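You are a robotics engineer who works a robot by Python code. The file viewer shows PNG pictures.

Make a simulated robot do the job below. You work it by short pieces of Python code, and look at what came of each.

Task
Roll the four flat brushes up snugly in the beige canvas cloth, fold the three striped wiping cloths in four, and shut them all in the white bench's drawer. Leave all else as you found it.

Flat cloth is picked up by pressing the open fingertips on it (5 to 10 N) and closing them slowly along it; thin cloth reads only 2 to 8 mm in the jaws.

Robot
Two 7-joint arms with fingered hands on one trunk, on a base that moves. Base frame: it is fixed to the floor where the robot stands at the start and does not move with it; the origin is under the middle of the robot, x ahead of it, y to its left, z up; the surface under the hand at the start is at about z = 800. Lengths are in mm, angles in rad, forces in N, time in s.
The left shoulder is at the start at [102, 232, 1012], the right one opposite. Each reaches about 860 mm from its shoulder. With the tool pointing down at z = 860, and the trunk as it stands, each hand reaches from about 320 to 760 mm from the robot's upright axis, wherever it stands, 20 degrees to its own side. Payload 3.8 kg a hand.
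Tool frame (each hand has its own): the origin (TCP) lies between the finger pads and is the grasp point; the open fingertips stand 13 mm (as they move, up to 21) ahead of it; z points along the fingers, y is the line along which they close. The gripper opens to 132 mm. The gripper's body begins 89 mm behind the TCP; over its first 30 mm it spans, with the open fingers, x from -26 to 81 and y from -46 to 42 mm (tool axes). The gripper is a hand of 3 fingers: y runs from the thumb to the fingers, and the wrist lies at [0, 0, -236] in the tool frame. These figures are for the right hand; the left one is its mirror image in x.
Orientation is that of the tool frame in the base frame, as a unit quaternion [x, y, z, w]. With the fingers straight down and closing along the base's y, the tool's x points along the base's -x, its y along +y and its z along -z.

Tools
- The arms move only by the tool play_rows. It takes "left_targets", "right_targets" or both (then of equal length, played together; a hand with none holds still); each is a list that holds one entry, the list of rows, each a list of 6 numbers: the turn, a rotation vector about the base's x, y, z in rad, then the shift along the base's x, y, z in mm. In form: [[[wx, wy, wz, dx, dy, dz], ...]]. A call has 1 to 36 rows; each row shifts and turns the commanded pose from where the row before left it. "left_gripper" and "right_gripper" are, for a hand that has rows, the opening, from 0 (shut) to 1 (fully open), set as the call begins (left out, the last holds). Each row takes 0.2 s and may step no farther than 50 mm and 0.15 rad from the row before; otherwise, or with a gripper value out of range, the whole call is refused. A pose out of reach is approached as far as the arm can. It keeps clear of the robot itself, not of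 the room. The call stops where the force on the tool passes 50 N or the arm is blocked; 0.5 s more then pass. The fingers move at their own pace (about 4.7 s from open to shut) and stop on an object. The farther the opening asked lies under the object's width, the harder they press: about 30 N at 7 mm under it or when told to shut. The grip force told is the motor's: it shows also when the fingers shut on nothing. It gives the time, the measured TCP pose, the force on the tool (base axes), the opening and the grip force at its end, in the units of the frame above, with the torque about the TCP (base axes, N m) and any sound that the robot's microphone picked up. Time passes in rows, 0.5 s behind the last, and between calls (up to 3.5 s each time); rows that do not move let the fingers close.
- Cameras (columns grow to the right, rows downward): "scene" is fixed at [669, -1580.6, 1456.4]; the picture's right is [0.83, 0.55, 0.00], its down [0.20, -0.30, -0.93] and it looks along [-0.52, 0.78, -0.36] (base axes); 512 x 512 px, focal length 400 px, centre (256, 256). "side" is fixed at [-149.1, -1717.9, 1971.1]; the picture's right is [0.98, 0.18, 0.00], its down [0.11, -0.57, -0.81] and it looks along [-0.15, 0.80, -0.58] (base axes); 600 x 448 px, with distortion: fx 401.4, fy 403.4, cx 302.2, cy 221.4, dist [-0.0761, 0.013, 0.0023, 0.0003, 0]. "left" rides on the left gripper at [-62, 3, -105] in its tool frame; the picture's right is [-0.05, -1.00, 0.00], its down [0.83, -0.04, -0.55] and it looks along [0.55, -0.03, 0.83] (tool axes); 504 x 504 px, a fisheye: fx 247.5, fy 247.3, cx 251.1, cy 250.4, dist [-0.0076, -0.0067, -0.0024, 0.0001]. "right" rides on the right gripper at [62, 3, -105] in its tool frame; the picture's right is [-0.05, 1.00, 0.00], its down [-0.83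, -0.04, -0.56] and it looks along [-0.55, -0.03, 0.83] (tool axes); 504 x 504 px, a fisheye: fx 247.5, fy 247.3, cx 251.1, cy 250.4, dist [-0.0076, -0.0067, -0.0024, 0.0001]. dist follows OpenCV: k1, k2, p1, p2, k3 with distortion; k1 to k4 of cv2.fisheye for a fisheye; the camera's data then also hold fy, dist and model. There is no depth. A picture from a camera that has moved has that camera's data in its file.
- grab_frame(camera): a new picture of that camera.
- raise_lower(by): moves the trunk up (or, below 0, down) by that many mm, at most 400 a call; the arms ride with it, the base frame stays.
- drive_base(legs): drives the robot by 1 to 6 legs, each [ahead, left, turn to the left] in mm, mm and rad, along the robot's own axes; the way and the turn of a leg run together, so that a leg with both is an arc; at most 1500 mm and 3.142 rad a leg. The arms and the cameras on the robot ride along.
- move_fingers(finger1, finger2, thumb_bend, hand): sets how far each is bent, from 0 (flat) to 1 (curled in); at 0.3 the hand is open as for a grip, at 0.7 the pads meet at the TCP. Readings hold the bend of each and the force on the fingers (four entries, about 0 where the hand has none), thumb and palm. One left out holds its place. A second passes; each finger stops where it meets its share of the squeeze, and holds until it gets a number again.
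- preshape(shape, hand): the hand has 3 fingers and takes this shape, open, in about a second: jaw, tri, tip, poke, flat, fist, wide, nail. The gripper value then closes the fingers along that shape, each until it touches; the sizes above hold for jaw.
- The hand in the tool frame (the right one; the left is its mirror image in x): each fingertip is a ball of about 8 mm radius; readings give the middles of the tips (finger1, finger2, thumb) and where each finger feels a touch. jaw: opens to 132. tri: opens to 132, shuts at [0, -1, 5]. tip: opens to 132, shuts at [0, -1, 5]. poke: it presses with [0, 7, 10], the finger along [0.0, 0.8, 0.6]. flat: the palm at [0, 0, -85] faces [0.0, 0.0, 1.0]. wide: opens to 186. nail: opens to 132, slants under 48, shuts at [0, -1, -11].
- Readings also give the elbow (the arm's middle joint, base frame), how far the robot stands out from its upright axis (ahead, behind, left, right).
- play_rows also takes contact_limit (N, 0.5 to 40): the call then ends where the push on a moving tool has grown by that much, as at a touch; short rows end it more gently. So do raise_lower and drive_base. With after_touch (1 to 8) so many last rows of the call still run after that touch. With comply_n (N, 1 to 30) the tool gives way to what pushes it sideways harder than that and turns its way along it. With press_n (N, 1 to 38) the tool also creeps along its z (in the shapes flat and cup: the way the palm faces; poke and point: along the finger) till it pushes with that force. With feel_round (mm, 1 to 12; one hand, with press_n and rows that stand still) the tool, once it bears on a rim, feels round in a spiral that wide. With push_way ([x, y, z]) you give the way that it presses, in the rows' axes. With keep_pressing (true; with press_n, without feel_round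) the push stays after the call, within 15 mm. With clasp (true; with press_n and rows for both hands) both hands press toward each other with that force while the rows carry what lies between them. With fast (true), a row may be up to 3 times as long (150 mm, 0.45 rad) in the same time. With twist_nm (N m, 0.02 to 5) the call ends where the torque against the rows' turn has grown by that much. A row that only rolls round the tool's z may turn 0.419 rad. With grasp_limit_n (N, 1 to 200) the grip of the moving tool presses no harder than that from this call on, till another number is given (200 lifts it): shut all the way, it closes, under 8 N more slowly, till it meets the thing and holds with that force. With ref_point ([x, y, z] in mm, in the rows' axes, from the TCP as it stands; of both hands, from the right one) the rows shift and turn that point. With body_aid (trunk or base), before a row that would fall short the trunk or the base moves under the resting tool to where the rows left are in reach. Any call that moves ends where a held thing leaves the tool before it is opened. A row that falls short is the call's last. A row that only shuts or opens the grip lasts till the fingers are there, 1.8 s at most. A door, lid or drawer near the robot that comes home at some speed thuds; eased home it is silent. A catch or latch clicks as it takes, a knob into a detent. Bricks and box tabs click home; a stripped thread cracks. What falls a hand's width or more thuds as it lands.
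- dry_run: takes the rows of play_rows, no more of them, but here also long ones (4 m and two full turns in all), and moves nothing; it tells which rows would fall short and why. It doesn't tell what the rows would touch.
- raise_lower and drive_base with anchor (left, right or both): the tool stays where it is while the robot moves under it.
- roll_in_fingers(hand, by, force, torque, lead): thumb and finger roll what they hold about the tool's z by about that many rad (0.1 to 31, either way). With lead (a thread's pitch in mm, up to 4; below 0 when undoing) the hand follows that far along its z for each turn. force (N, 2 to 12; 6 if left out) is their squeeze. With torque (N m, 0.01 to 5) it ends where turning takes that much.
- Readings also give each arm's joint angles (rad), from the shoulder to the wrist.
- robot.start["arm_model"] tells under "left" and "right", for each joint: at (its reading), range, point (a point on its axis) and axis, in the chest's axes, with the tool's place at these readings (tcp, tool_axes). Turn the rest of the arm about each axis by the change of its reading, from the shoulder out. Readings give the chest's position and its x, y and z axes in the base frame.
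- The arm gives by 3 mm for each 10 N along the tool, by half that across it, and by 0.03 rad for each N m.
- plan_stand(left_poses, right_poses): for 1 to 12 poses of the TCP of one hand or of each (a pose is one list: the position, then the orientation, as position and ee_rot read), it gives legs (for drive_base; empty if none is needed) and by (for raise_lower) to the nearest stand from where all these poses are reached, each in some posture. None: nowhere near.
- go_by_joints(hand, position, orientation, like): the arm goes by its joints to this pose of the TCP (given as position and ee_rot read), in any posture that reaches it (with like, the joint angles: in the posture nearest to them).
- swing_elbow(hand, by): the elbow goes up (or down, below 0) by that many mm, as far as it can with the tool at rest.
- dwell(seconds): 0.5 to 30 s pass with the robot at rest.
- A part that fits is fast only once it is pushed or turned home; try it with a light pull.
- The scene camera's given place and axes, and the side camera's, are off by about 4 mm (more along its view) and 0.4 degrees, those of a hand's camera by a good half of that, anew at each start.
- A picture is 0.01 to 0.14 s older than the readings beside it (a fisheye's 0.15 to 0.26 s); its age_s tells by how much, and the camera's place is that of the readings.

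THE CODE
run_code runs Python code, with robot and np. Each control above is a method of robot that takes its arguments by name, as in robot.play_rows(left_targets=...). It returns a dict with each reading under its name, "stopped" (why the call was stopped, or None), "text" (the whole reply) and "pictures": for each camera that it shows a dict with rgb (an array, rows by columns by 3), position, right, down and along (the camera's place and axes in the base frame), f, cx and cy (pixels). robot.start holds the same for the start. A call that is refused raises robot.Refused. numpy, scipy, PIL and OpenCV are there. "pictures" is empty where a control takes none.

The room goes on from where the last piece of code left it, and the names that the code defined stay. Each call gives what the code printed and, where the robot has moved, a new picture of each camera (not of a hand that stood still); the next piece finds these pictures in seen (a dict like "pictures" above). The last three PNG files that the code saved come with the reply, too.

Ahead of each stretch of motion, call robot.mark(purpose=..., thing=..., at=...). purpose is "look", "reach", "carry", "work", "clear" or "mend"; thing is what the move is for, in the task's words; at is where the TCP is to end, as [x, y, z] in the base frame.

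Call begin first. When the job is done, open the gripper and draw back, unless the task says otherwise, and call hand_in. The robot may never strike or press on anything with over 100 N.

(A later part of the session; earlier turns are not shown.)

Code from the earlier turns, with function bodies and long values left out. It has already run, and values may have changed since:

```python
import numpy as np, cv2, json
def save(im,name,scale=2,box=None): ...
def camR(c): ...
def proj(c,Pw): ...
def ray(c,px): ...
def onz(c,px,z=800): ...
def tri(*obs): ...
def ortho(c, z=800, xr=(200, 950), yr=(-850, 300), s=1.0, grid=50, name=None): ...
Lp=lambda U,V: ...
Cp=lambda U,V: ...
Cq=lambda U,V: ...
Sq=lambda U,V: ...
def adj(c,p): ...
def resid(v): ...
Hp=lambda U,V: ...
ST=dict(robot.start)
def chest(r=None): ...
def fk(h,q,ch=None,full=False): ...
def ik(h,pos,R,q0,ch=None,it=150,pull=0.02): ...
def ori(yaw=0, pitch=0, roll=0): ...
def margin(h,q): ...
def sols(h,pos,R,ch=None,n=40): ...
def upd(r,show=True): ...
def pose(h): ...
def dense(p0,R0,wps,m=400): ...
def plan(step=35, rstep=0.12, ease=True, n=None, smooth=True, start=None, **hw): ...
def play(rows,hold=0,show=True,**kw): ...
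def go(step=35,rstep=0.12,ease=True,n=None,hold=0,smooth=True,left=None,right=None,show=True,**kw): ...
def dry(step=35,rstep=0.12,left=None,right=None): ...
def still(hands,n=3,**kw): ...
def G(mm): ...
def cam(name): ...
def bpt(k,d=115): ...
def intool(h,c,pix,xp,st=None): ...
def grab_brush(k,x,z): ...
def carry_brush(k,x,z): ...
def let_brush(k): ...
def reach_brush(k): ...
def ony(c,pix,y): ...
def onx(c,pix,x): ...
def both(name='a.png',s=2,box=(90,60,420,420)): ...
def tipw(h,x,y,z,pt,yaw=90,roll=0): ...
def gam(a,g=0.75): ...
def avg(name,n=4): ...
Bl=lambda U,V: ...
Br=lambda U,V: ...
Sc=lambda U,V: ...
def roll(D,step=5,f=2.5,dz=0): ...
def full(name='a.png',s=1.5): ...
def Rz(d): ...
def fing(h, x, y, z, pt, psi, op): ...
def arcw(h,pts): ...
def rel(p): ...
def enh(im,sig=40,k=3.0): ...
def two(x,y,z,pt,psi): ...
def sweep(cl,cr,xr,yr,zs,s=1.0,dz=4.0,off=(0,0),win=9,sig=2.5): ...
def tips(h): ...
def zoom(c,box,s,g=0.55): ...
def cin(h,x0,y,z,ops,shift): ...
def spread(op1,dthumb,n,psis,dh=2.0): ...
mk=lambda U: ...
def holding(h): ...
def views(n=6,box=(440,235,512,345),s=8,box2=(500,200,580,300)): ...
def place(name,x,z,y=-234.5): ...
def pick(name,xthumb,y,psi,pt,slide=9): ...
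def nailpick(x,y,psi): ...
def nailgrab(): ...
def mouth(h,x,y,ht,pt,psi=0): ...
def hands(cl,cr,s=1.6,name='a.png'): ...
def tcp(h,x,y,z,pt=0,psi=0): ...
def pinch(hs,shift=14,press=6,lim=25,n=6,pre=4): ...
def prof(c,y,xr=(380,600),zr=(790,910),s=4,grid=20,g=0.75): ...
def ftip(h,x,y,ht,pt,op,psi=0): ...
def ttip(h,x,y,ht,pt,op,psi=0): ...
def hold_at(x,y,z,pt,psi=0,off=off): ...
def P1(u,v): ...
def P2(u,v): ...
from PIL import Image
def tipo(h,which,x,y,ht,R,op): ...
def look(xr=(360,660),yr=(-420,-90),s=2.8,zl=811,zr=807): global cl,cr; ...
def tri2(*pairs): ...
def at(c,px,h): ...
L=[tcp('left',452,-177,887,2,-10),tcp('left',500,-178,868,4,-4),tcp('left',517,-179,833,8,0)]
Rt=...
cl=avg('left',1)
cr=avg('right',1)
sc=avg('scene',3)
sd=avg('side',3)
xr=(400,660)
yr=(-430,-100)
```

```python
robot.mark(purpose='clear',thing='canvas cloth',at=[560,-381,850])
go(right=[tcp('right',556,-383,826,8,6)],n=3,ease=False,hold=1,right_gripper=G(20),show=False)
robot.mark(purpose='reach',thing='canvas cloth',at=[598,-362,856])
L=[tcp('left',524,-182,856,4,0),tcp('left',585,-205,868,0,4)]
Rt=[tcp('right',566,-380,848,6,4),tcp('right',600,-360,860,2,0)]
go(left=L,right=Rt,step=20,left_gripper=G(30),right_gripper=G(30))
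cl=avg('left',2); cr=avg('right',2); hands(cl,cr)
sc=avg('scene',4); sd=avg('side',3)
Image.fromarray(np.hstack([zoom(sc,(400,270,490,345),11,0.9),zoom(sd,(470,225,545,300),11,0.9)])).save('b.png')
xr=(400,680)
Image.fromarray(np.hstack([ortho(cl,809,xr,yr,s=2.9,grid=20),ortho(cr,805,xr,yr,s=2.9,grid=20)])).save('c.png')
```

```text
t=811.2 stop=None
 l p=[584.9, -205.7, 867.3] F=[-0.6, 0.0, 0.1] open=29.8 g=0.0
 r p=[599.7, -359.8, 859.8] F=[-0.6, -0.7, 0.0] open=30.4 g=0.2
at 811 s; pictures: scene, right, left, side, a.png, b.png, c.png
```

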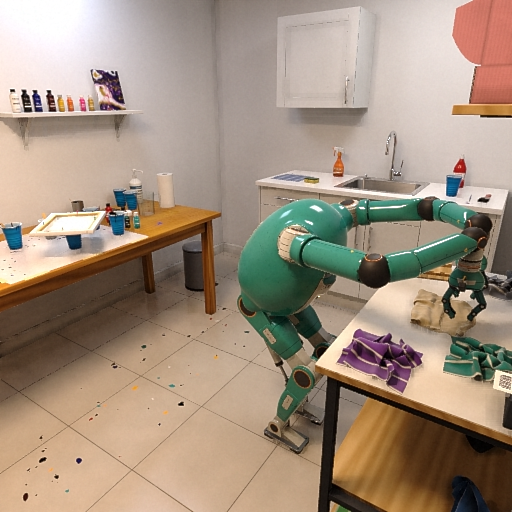

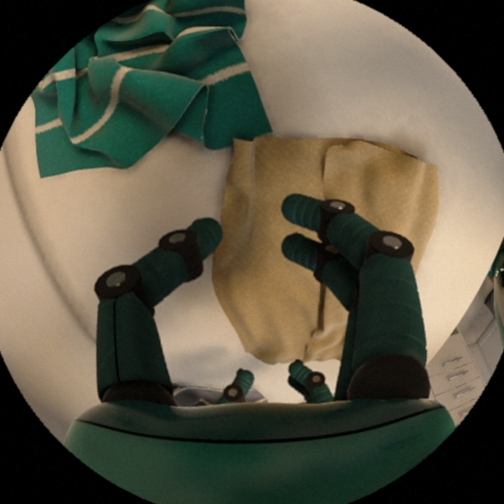

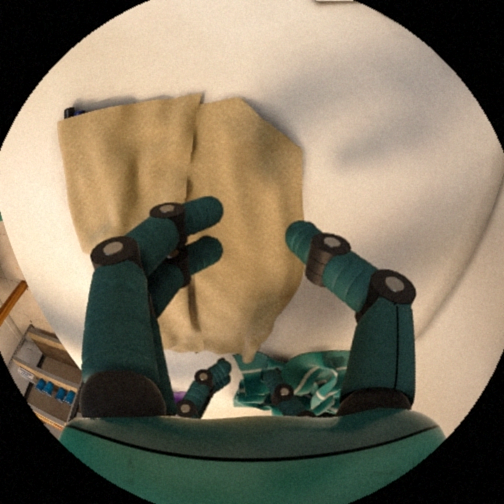

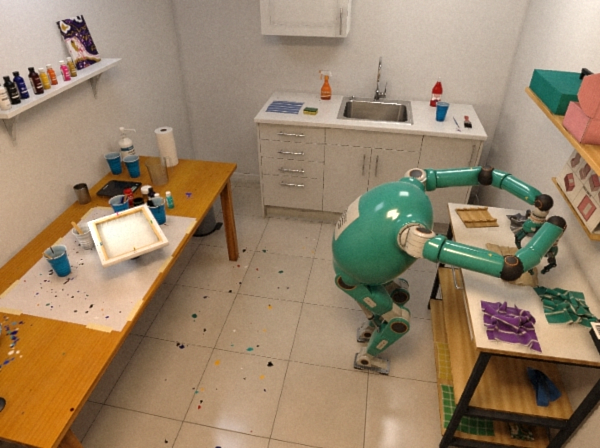

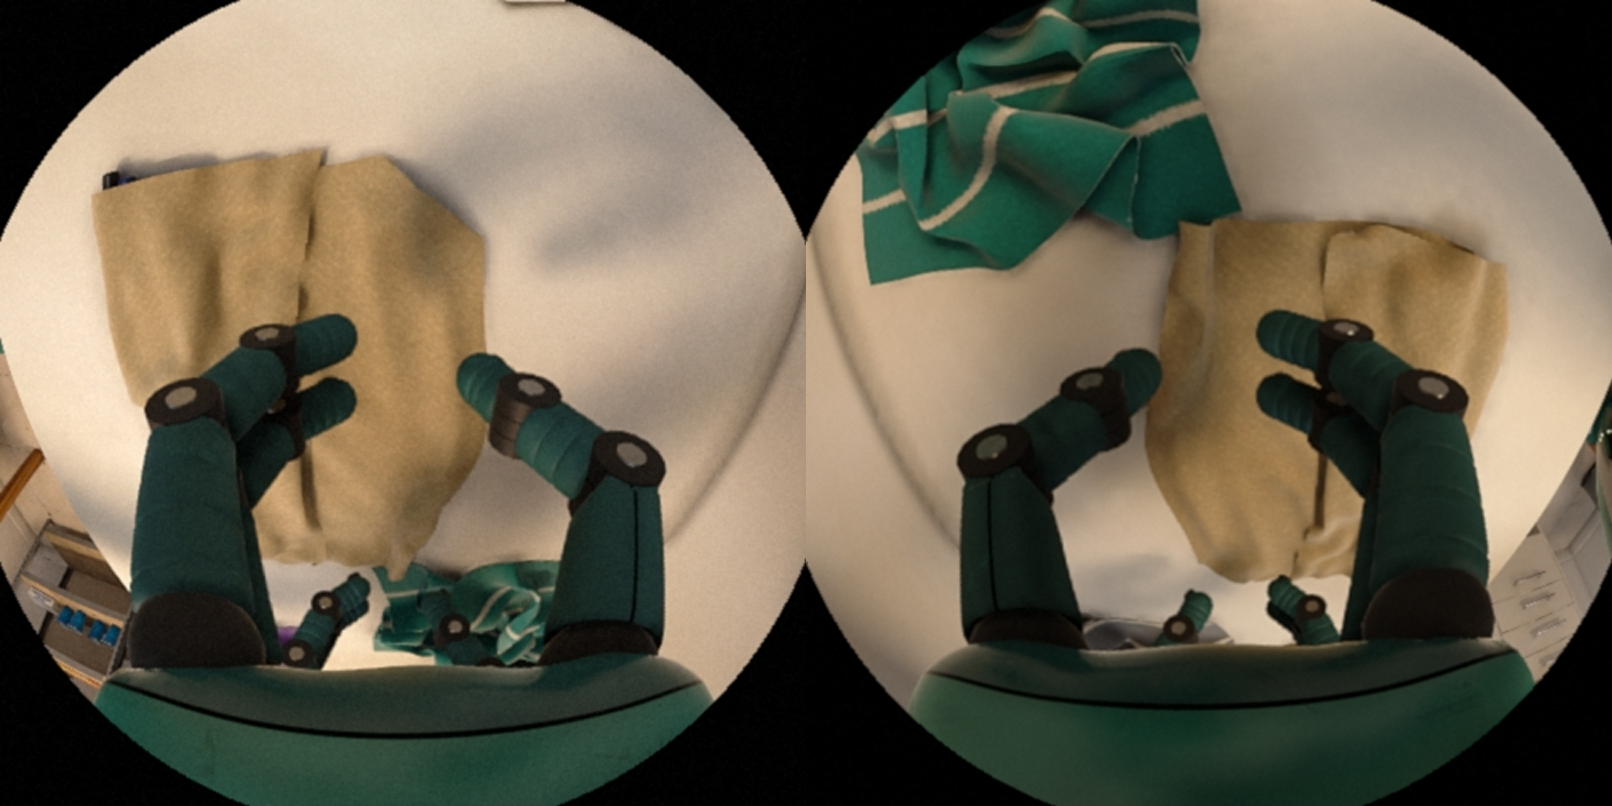

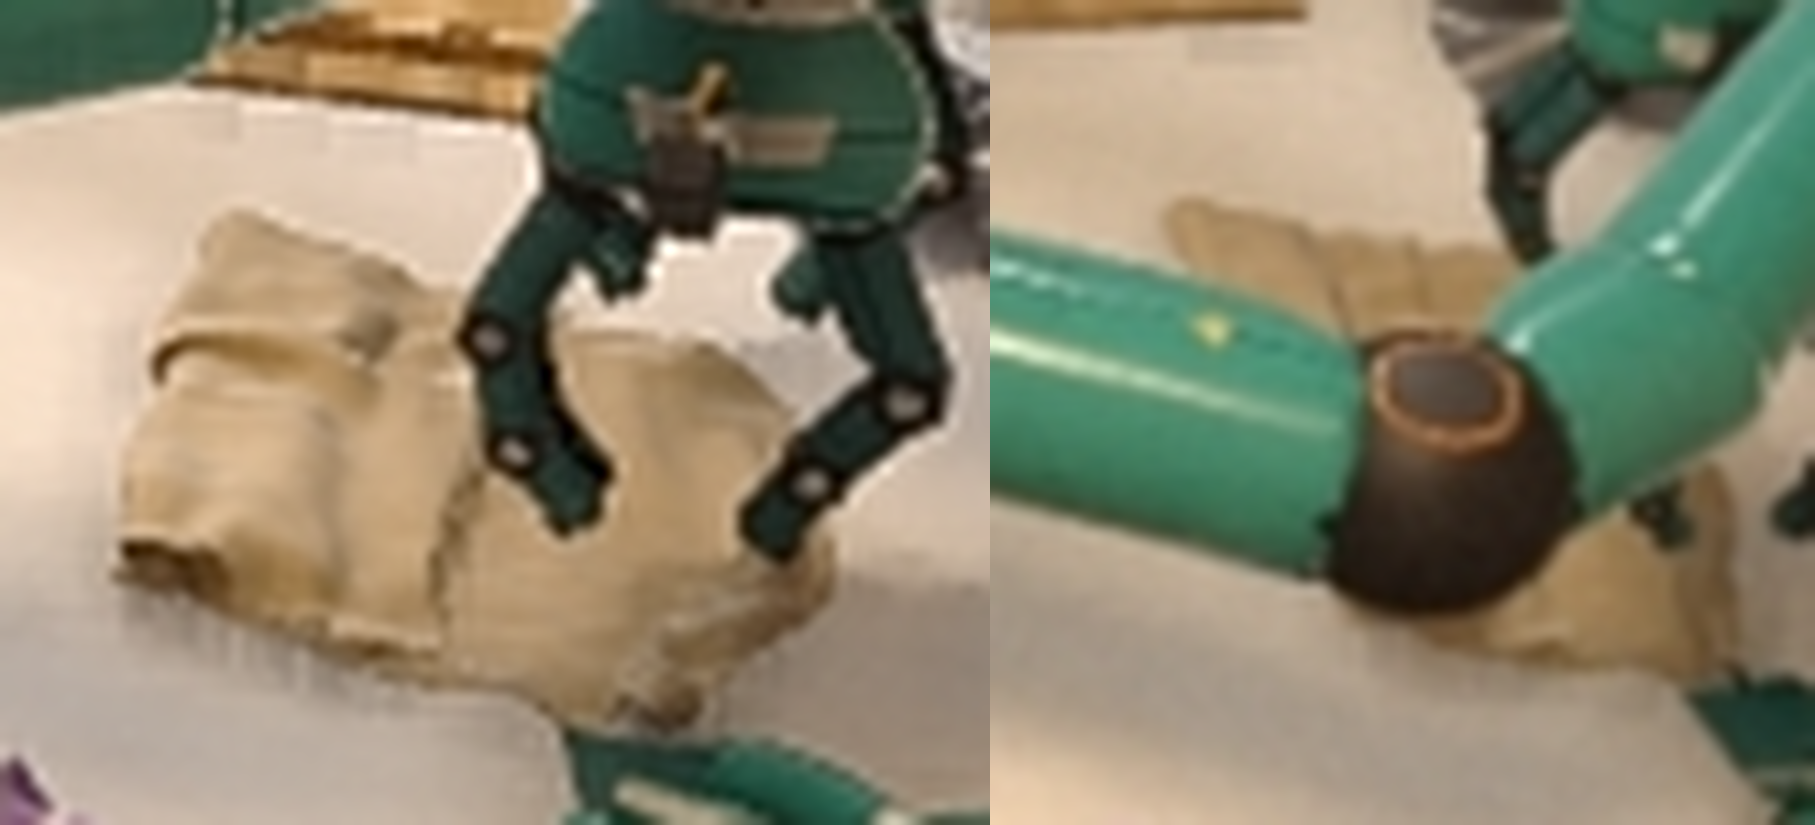

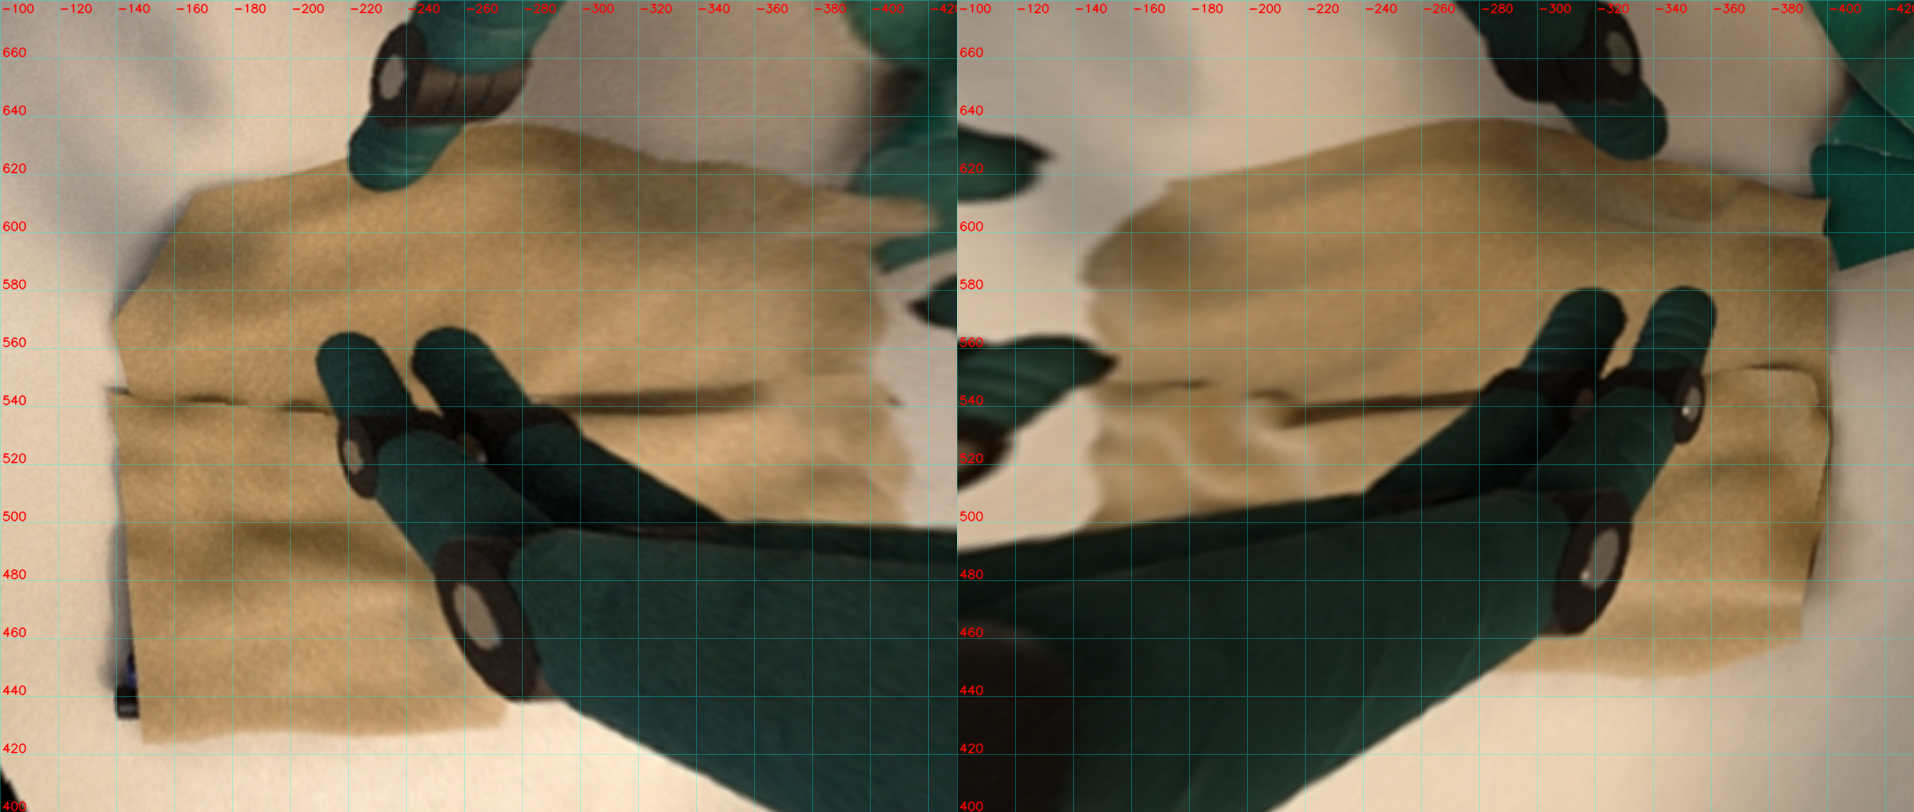

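```python
print('lip corner',tri2((cl,(249,362)),(cr,(233.5,138))))
robot.mark(purpose='reach',thing='canvas cloth',at=[607,-364,817])
RL=Rz(6)@ori(90,0,-8)
L=[(np.array([530,-245,866.]),Rz(5)@ori(90,0,-5)),tipo('left','t',536,-277,34,RL,76),tipo('left','t',536,-279,17,RL,76)]
Rt=[ftip('right',584,-361,38,0,29,-4),ftip('right',585,-362,20,-1,29,-6),ftip('right',585,-362,9.5,-2,29,-6)]
dry(left=L,right=Rt,step=20)
go(left=L,right=Rt,step=20,left_gripper=G(76),right_gripper=G(29))
print(tips('left').round(1),tips('right').round(1),ST['left_finger forces'],ST['right_finger forces'])
cl=avg('left',2); cr=avg('right',2); hands(cl,cr)
```

```text
lip corner (array([ 609.4, -402.2,  815.5]), [0.3, 0.3])
9 rows: every row is in reach
left fingertips at the last pose, as now bent (base frame): [[463.0, -274.0, 821.0], [465.0, -298.0, 824.0], [511.0, -281.0, 824.0]]
right fingertips at the last pose, as now bent (base frame): [[584.0, -373.0, 812.0], [586.0, -349.0, 812.0], [632.0, -367.0, 812.0]]
t=813.4 stop=None
 l p=[486.5, -282.8, 828.5] F=[-0.5, 0.4, 1.5] open=75.0 g=0.1
 r p=[607.6, -364.3, 817.0] F=[-0.6, -0.7, 0.2] open=29.8 g=0.1
[[ 440.5 -276.4  823.3]
 [ 442.1 -300.2  825.4]
 [ 533.  -278.4  824.2]] [[ 584.3 -373.3  813. ]
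 [ 586.9 -349.8  812.5]
 [ 631.2 -366.9  811.9]] [0.0, 0.1, 0.0, 0.1, 0.0, 0.1] [0.0, 0.0, 0.1, 0.0, 0.0, 0.0]
at 813 s; pictures: scene, right, left, side, a.png
```

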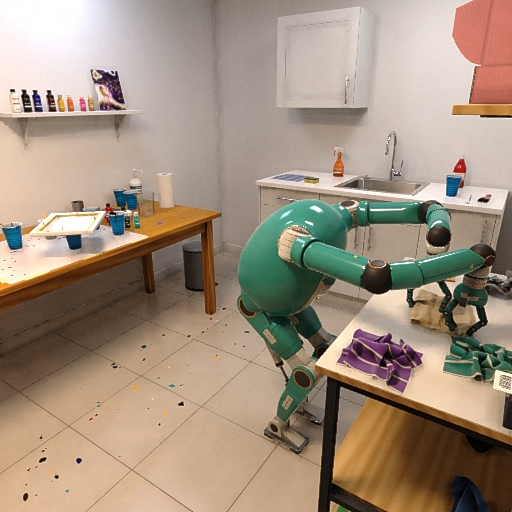

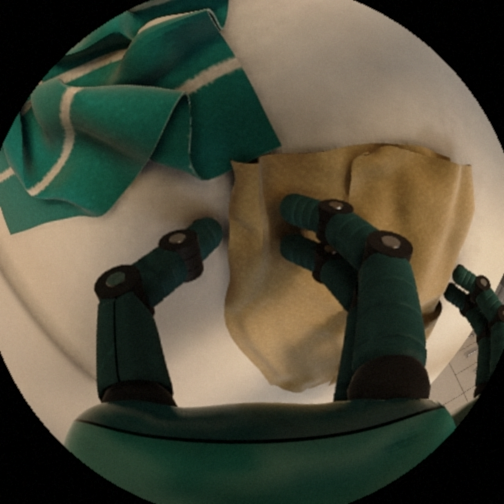

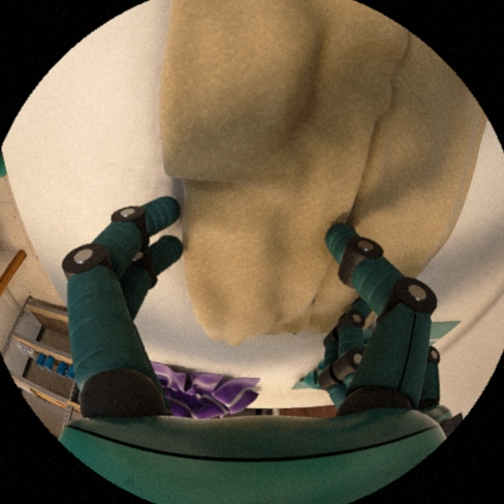

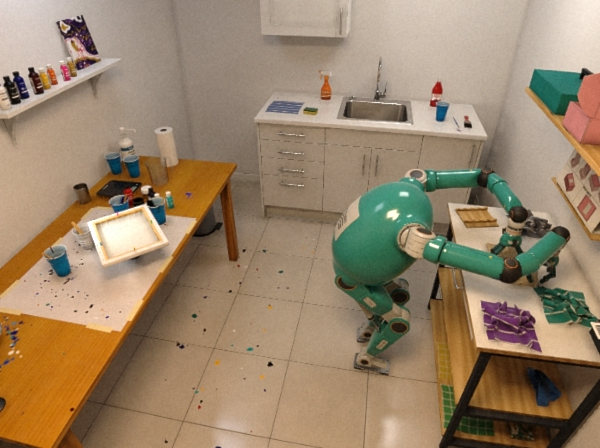

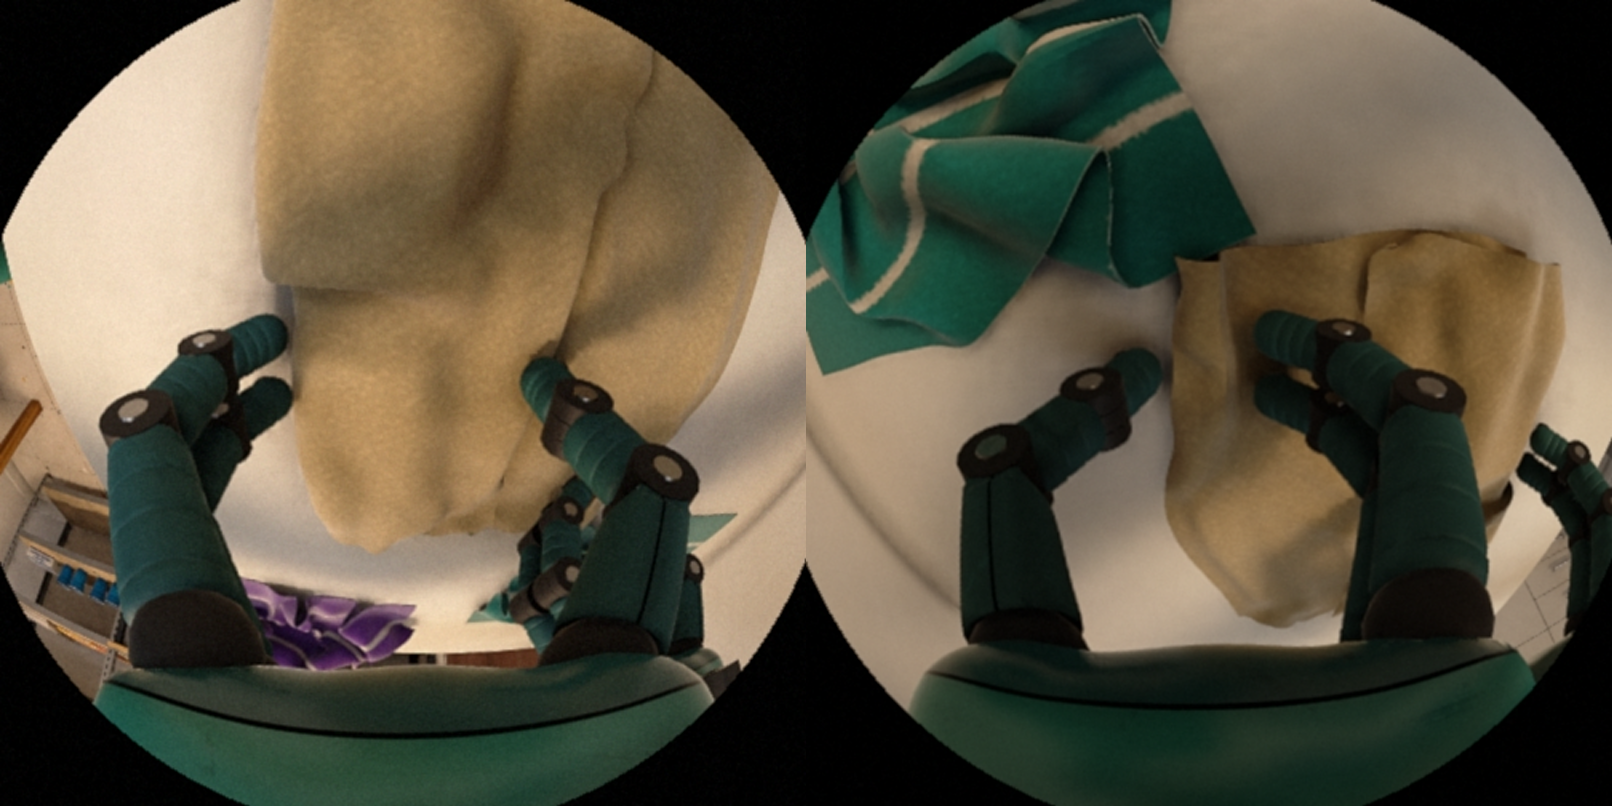

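```python
p,R=pose('right')
go(right=[(p+[0,0,-1.2],R)],n=1,ease=False,show=False)
pinch(['right'],shift=14,press=5,lim=25,n=6,pre=2)
print(ST['right_fingertips'])
cl=avg('left',1); cr=avg('right',1); hands(cl,cr)
```

```text
right pressed [[585.0, -373.2, 812.3], [587.7, -349.6, 811.8], [630.8, -366.4, 811.9]] [0.1, 0.0, 0.1, 0.0, 4.8, 0.1] [-0.1, -1.2, 4.8]
t=816.7 stop=None
 l p=[486.2, -282.4, 828.9] F=[-0.3, -0.1, 1.4] open=75.0 g=0.1
 r p=[593.9, -361.4, 816.9] F=[-1.3, 0.0, 5.2] open=0.0 g=25.1
holding [8.2]
[[12.0, 3.5, 6.0], [-11.3, 2.9, 5.1], [-0.3, -5.0, 4.2]]
at 817 s; pictures: scene, right, side, a.png
```

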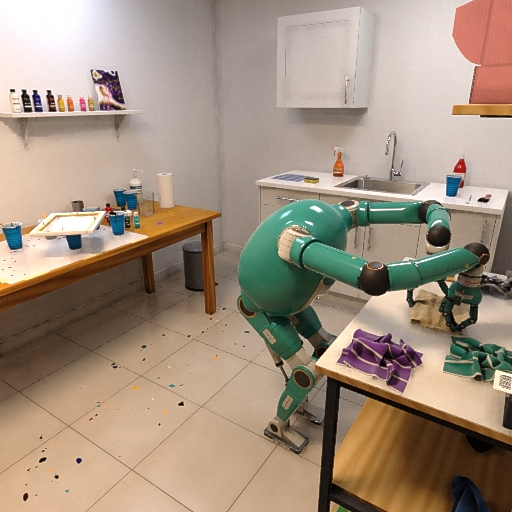

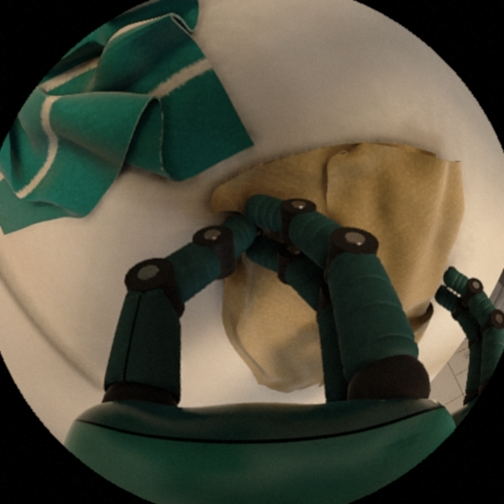

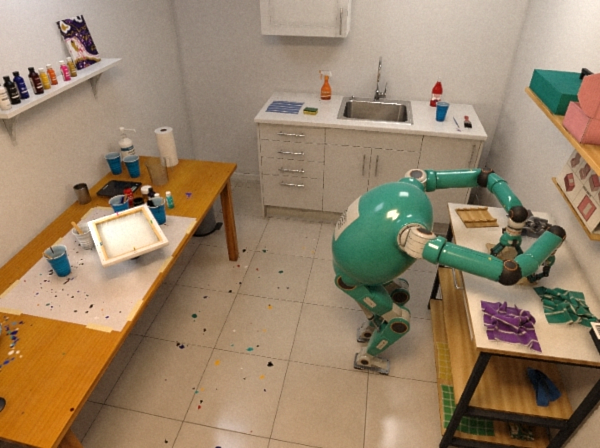

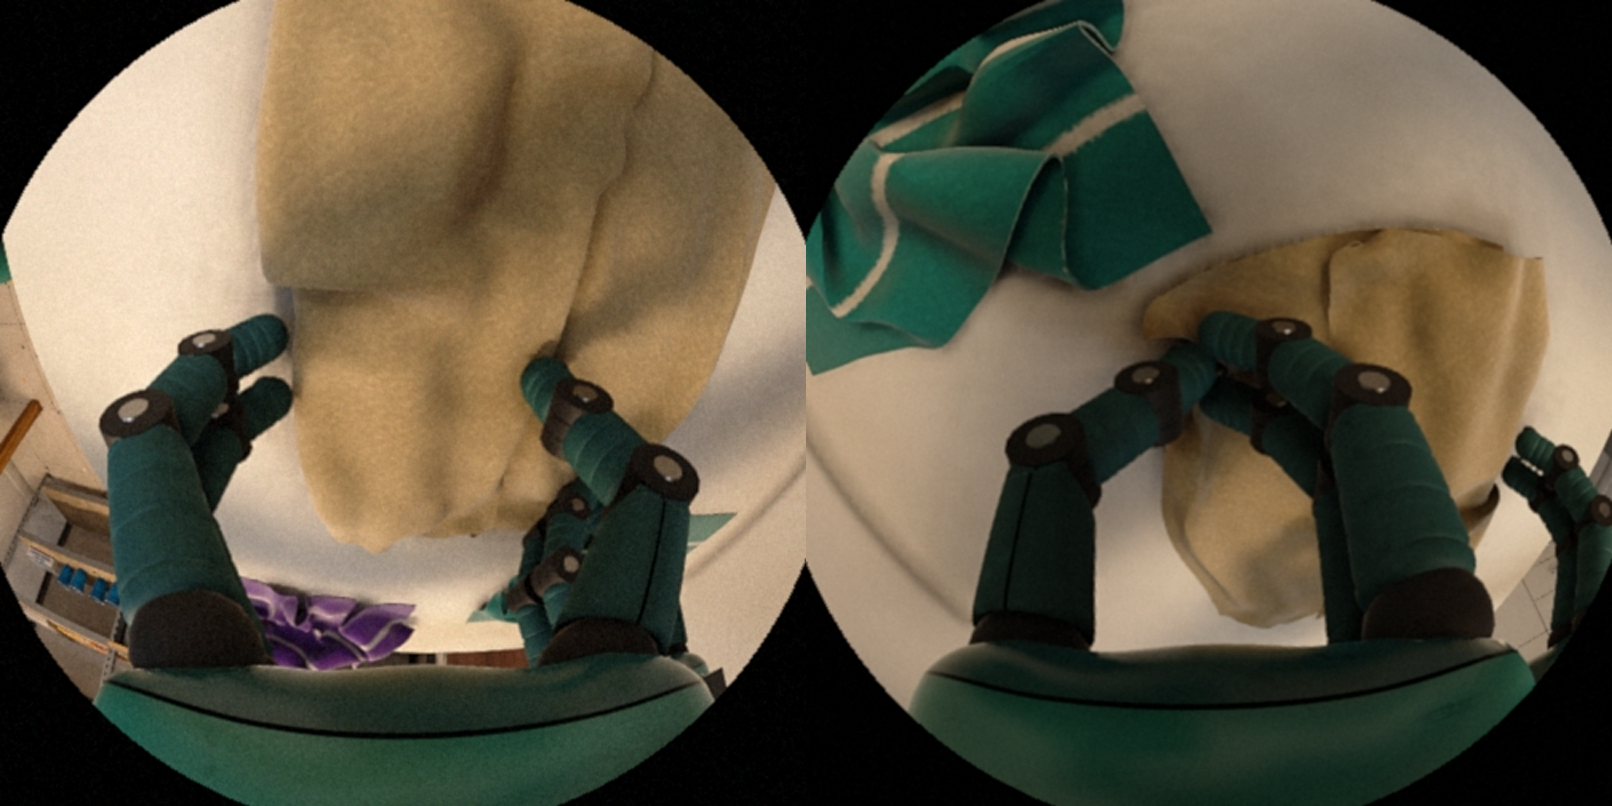

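```python
robot.mark(purpose='work',thing='canvas cloth',at=[472,-284,822])
pr,Rr=pose('right')
go(left=[tipo('left','t',535,-279,11.5,RL,75)],right=[(pr+[2,0,3],Rr)],n=2,ease=False,show=False)
print(tips('left').round(1),ST['left_finger forces'],ST['left_force'])
pr,Rr=pose('right')
L=[tipo('left','t',535-33*k,-279-3.4*k,11.5,RL,75-37*k) for k in (0.5,1)]
go(left=L,right=[(pr+[4,0,0],Rr),(pr+[8,0,0],Rr)],n=8,ease=False,hold=2,left_gripper=G(38),grasp_limit_n=6)
print(tips('left').round(1),ST['left_finger forces'],holding('right'))
cl=avg('left',1); cr=avg('right',1); hands(cl,cr)
sc=avg('scene',3); sd=avg('side',3)
Image.fromarray(np.hstack([zoom(sc,(400,270,490,345),11,0.9),zoom(sd,(470,225,545,300),11,0.9)])).save('b.png')
```

```text
[[ 440.7 -277.4  816.9]
 [ 442.6 -301.2  819.2]
 [ 533.3 -278.5  818.3]] [0.8, 0.0, 0.0, 0.0, 0.0, 0.0] [-0.5, -0.3, 1.5]
t=819.5 stop=None
 l p=[471.9, -285.2, 822.7] F=[2.0, -0.2, 3.8] open=46.6 g=6.2
 r p=[603.3, -362.4, 817.8] F=[-2.2, -0.7, 1.7] open=0.0 g=5.9
[[ 440.3 -277.3  815.9]
 [ 443.  -301.3  819.1]
 [ 503.7 -282.1  819. ]] [0.3, 0.3, 0.0, 0.1, 1.8, 0.1] 9.3
at 820 s; pictures: scene, right, left, side, a.png, b.png
```

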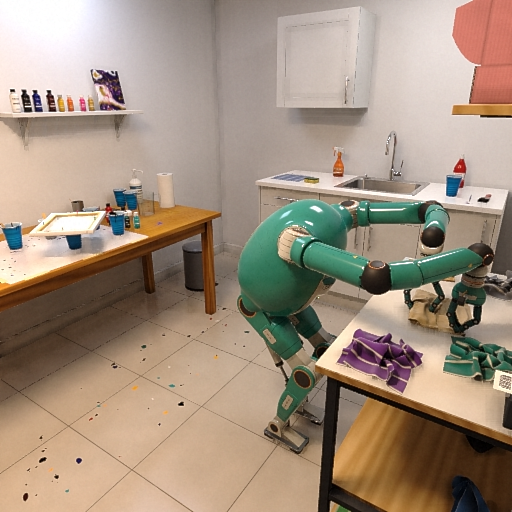

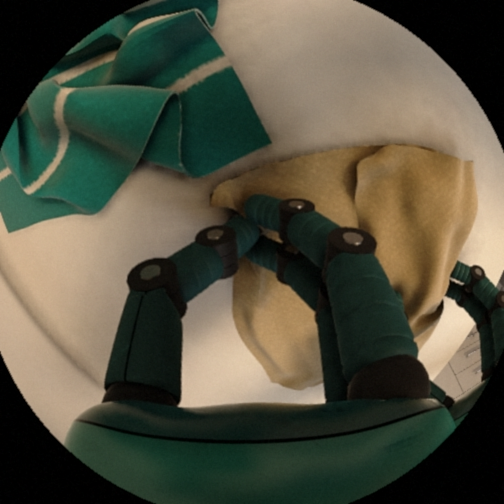

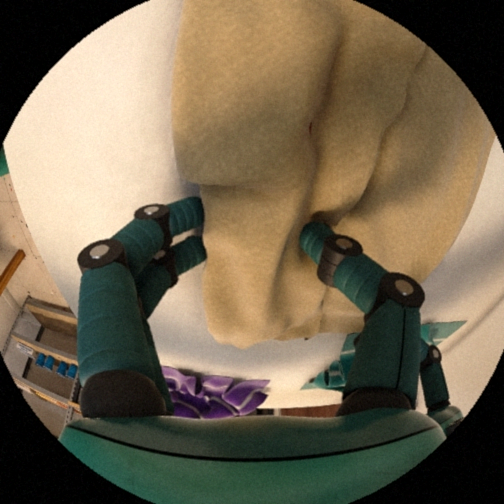

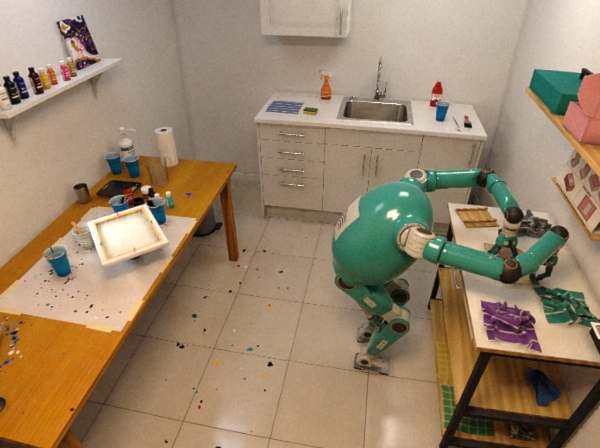

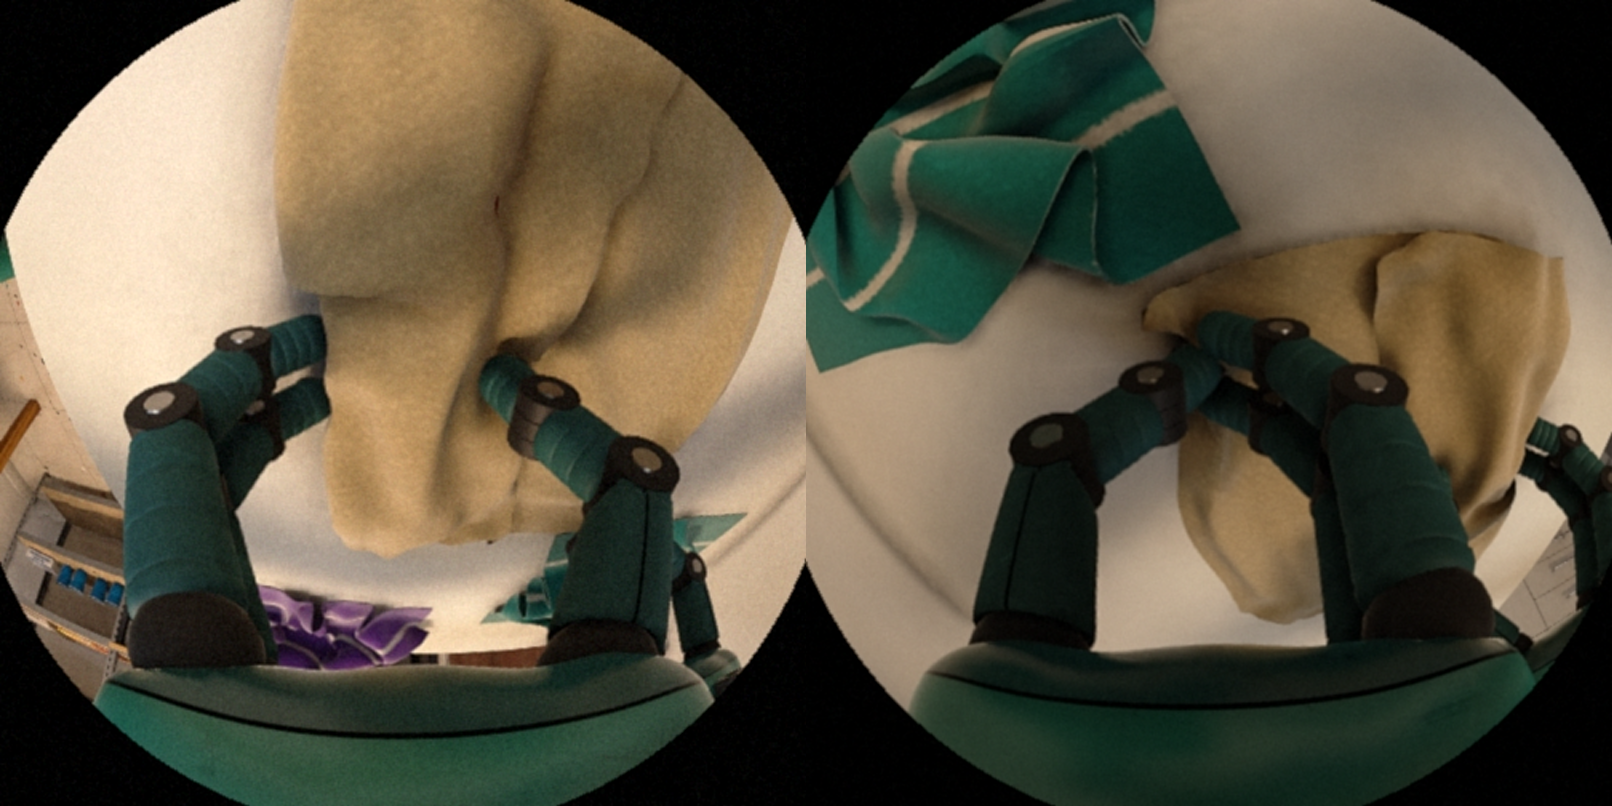

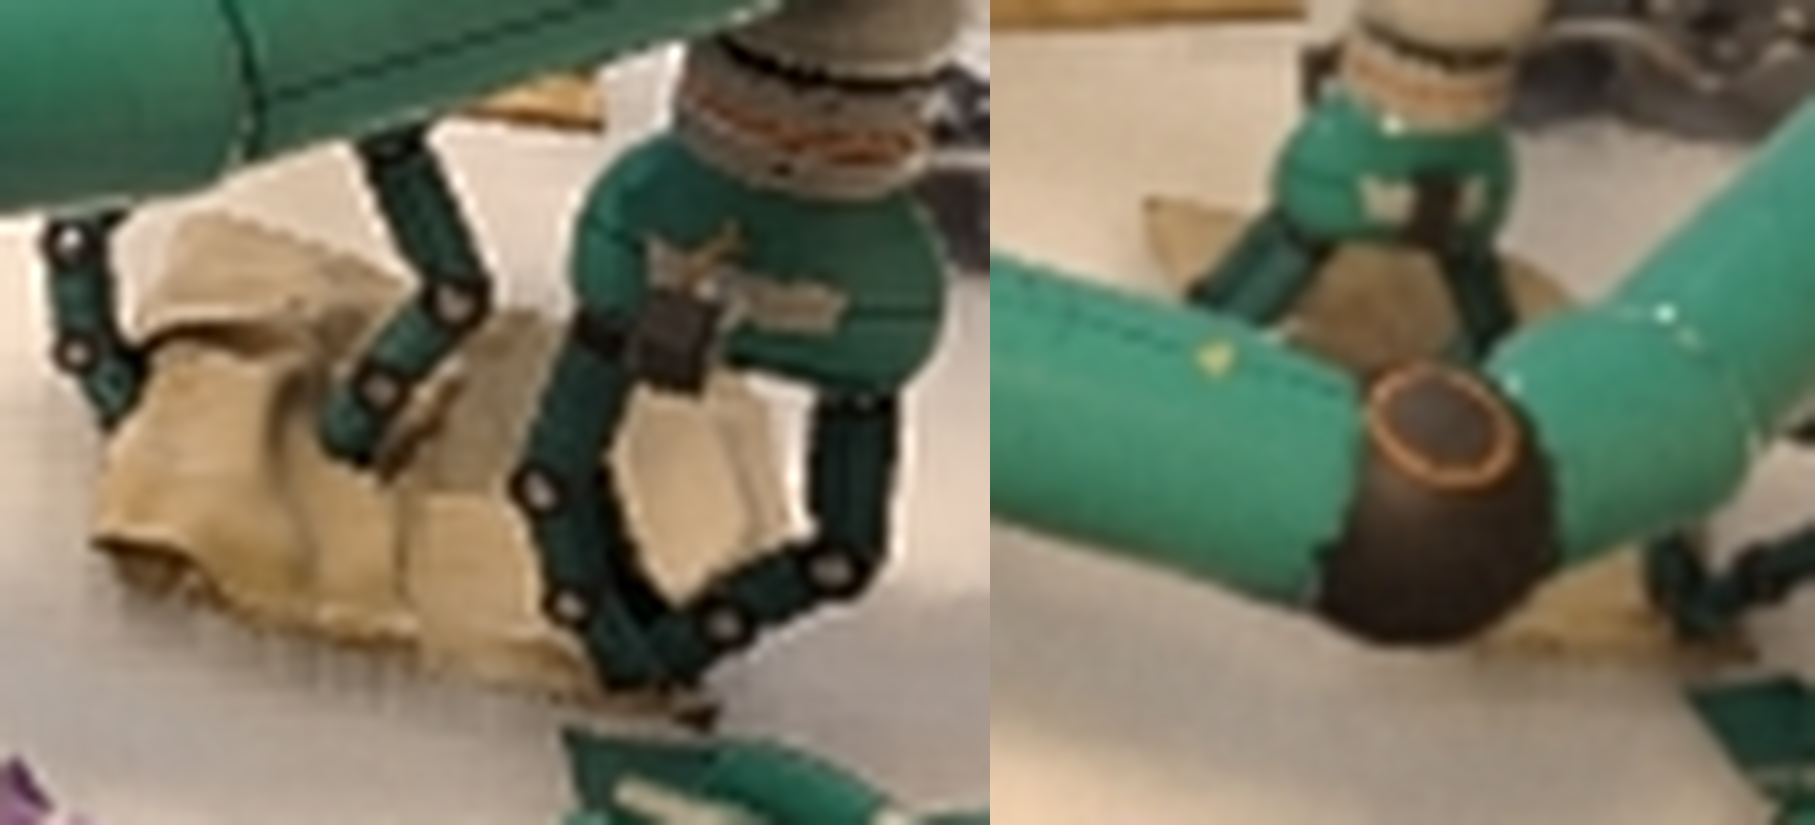

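```python
robot.mark(purpose='reach',thing='canvas cloth',at=[472,-192,830])
pr,Rr=pose('right')
go(right=[(pr+[-7,0,2],Rr)],n=2,ease=False,grasp_limit_n=25,show=False)
pl,Rl=pose('left')
go(left=[(pl+[1,0,5],Rl)],n=2,ease=False,left_gripper=G(70),show=False)
R2=Rz(3)@ori(90,0,0)
L=[(pl+[1,6,30],Rl),tipo('left','t',530,-225,42,R2,92),tipo('left','t',530,-190,34,R2,92),tipo('left','t',530,-188,22,R2,92)]
go(left=L,step=22,left_gripper=G(92))
print(tips('left').round(1),holding('right'))
cl=avg('left',2); cr=avg('right',1); hands(cl,cr)
Image.fromarray(ortho(cl,811,(400,660),(-420,-100),s=3.4,grid=20)).save('c.png')
```

```text
t=823.4 stop=None
 l p=[472.3, -190.4, 832.8] F=[-0.1, 0.1, 0.9] open=88.6 g=0.0
 r p=[597.6, -362.5, 819.7] F=[-0.6, -0.6, 0.5] open=0.0 g=24.6
[[ 417.2 -180.8  828. ]
 [ 419.  -204.9  828. ]
 [ 527.  -188.1  828.7]] 5.2
at 823 s; pictures: scene, right, left, side, a.png, c.png
```

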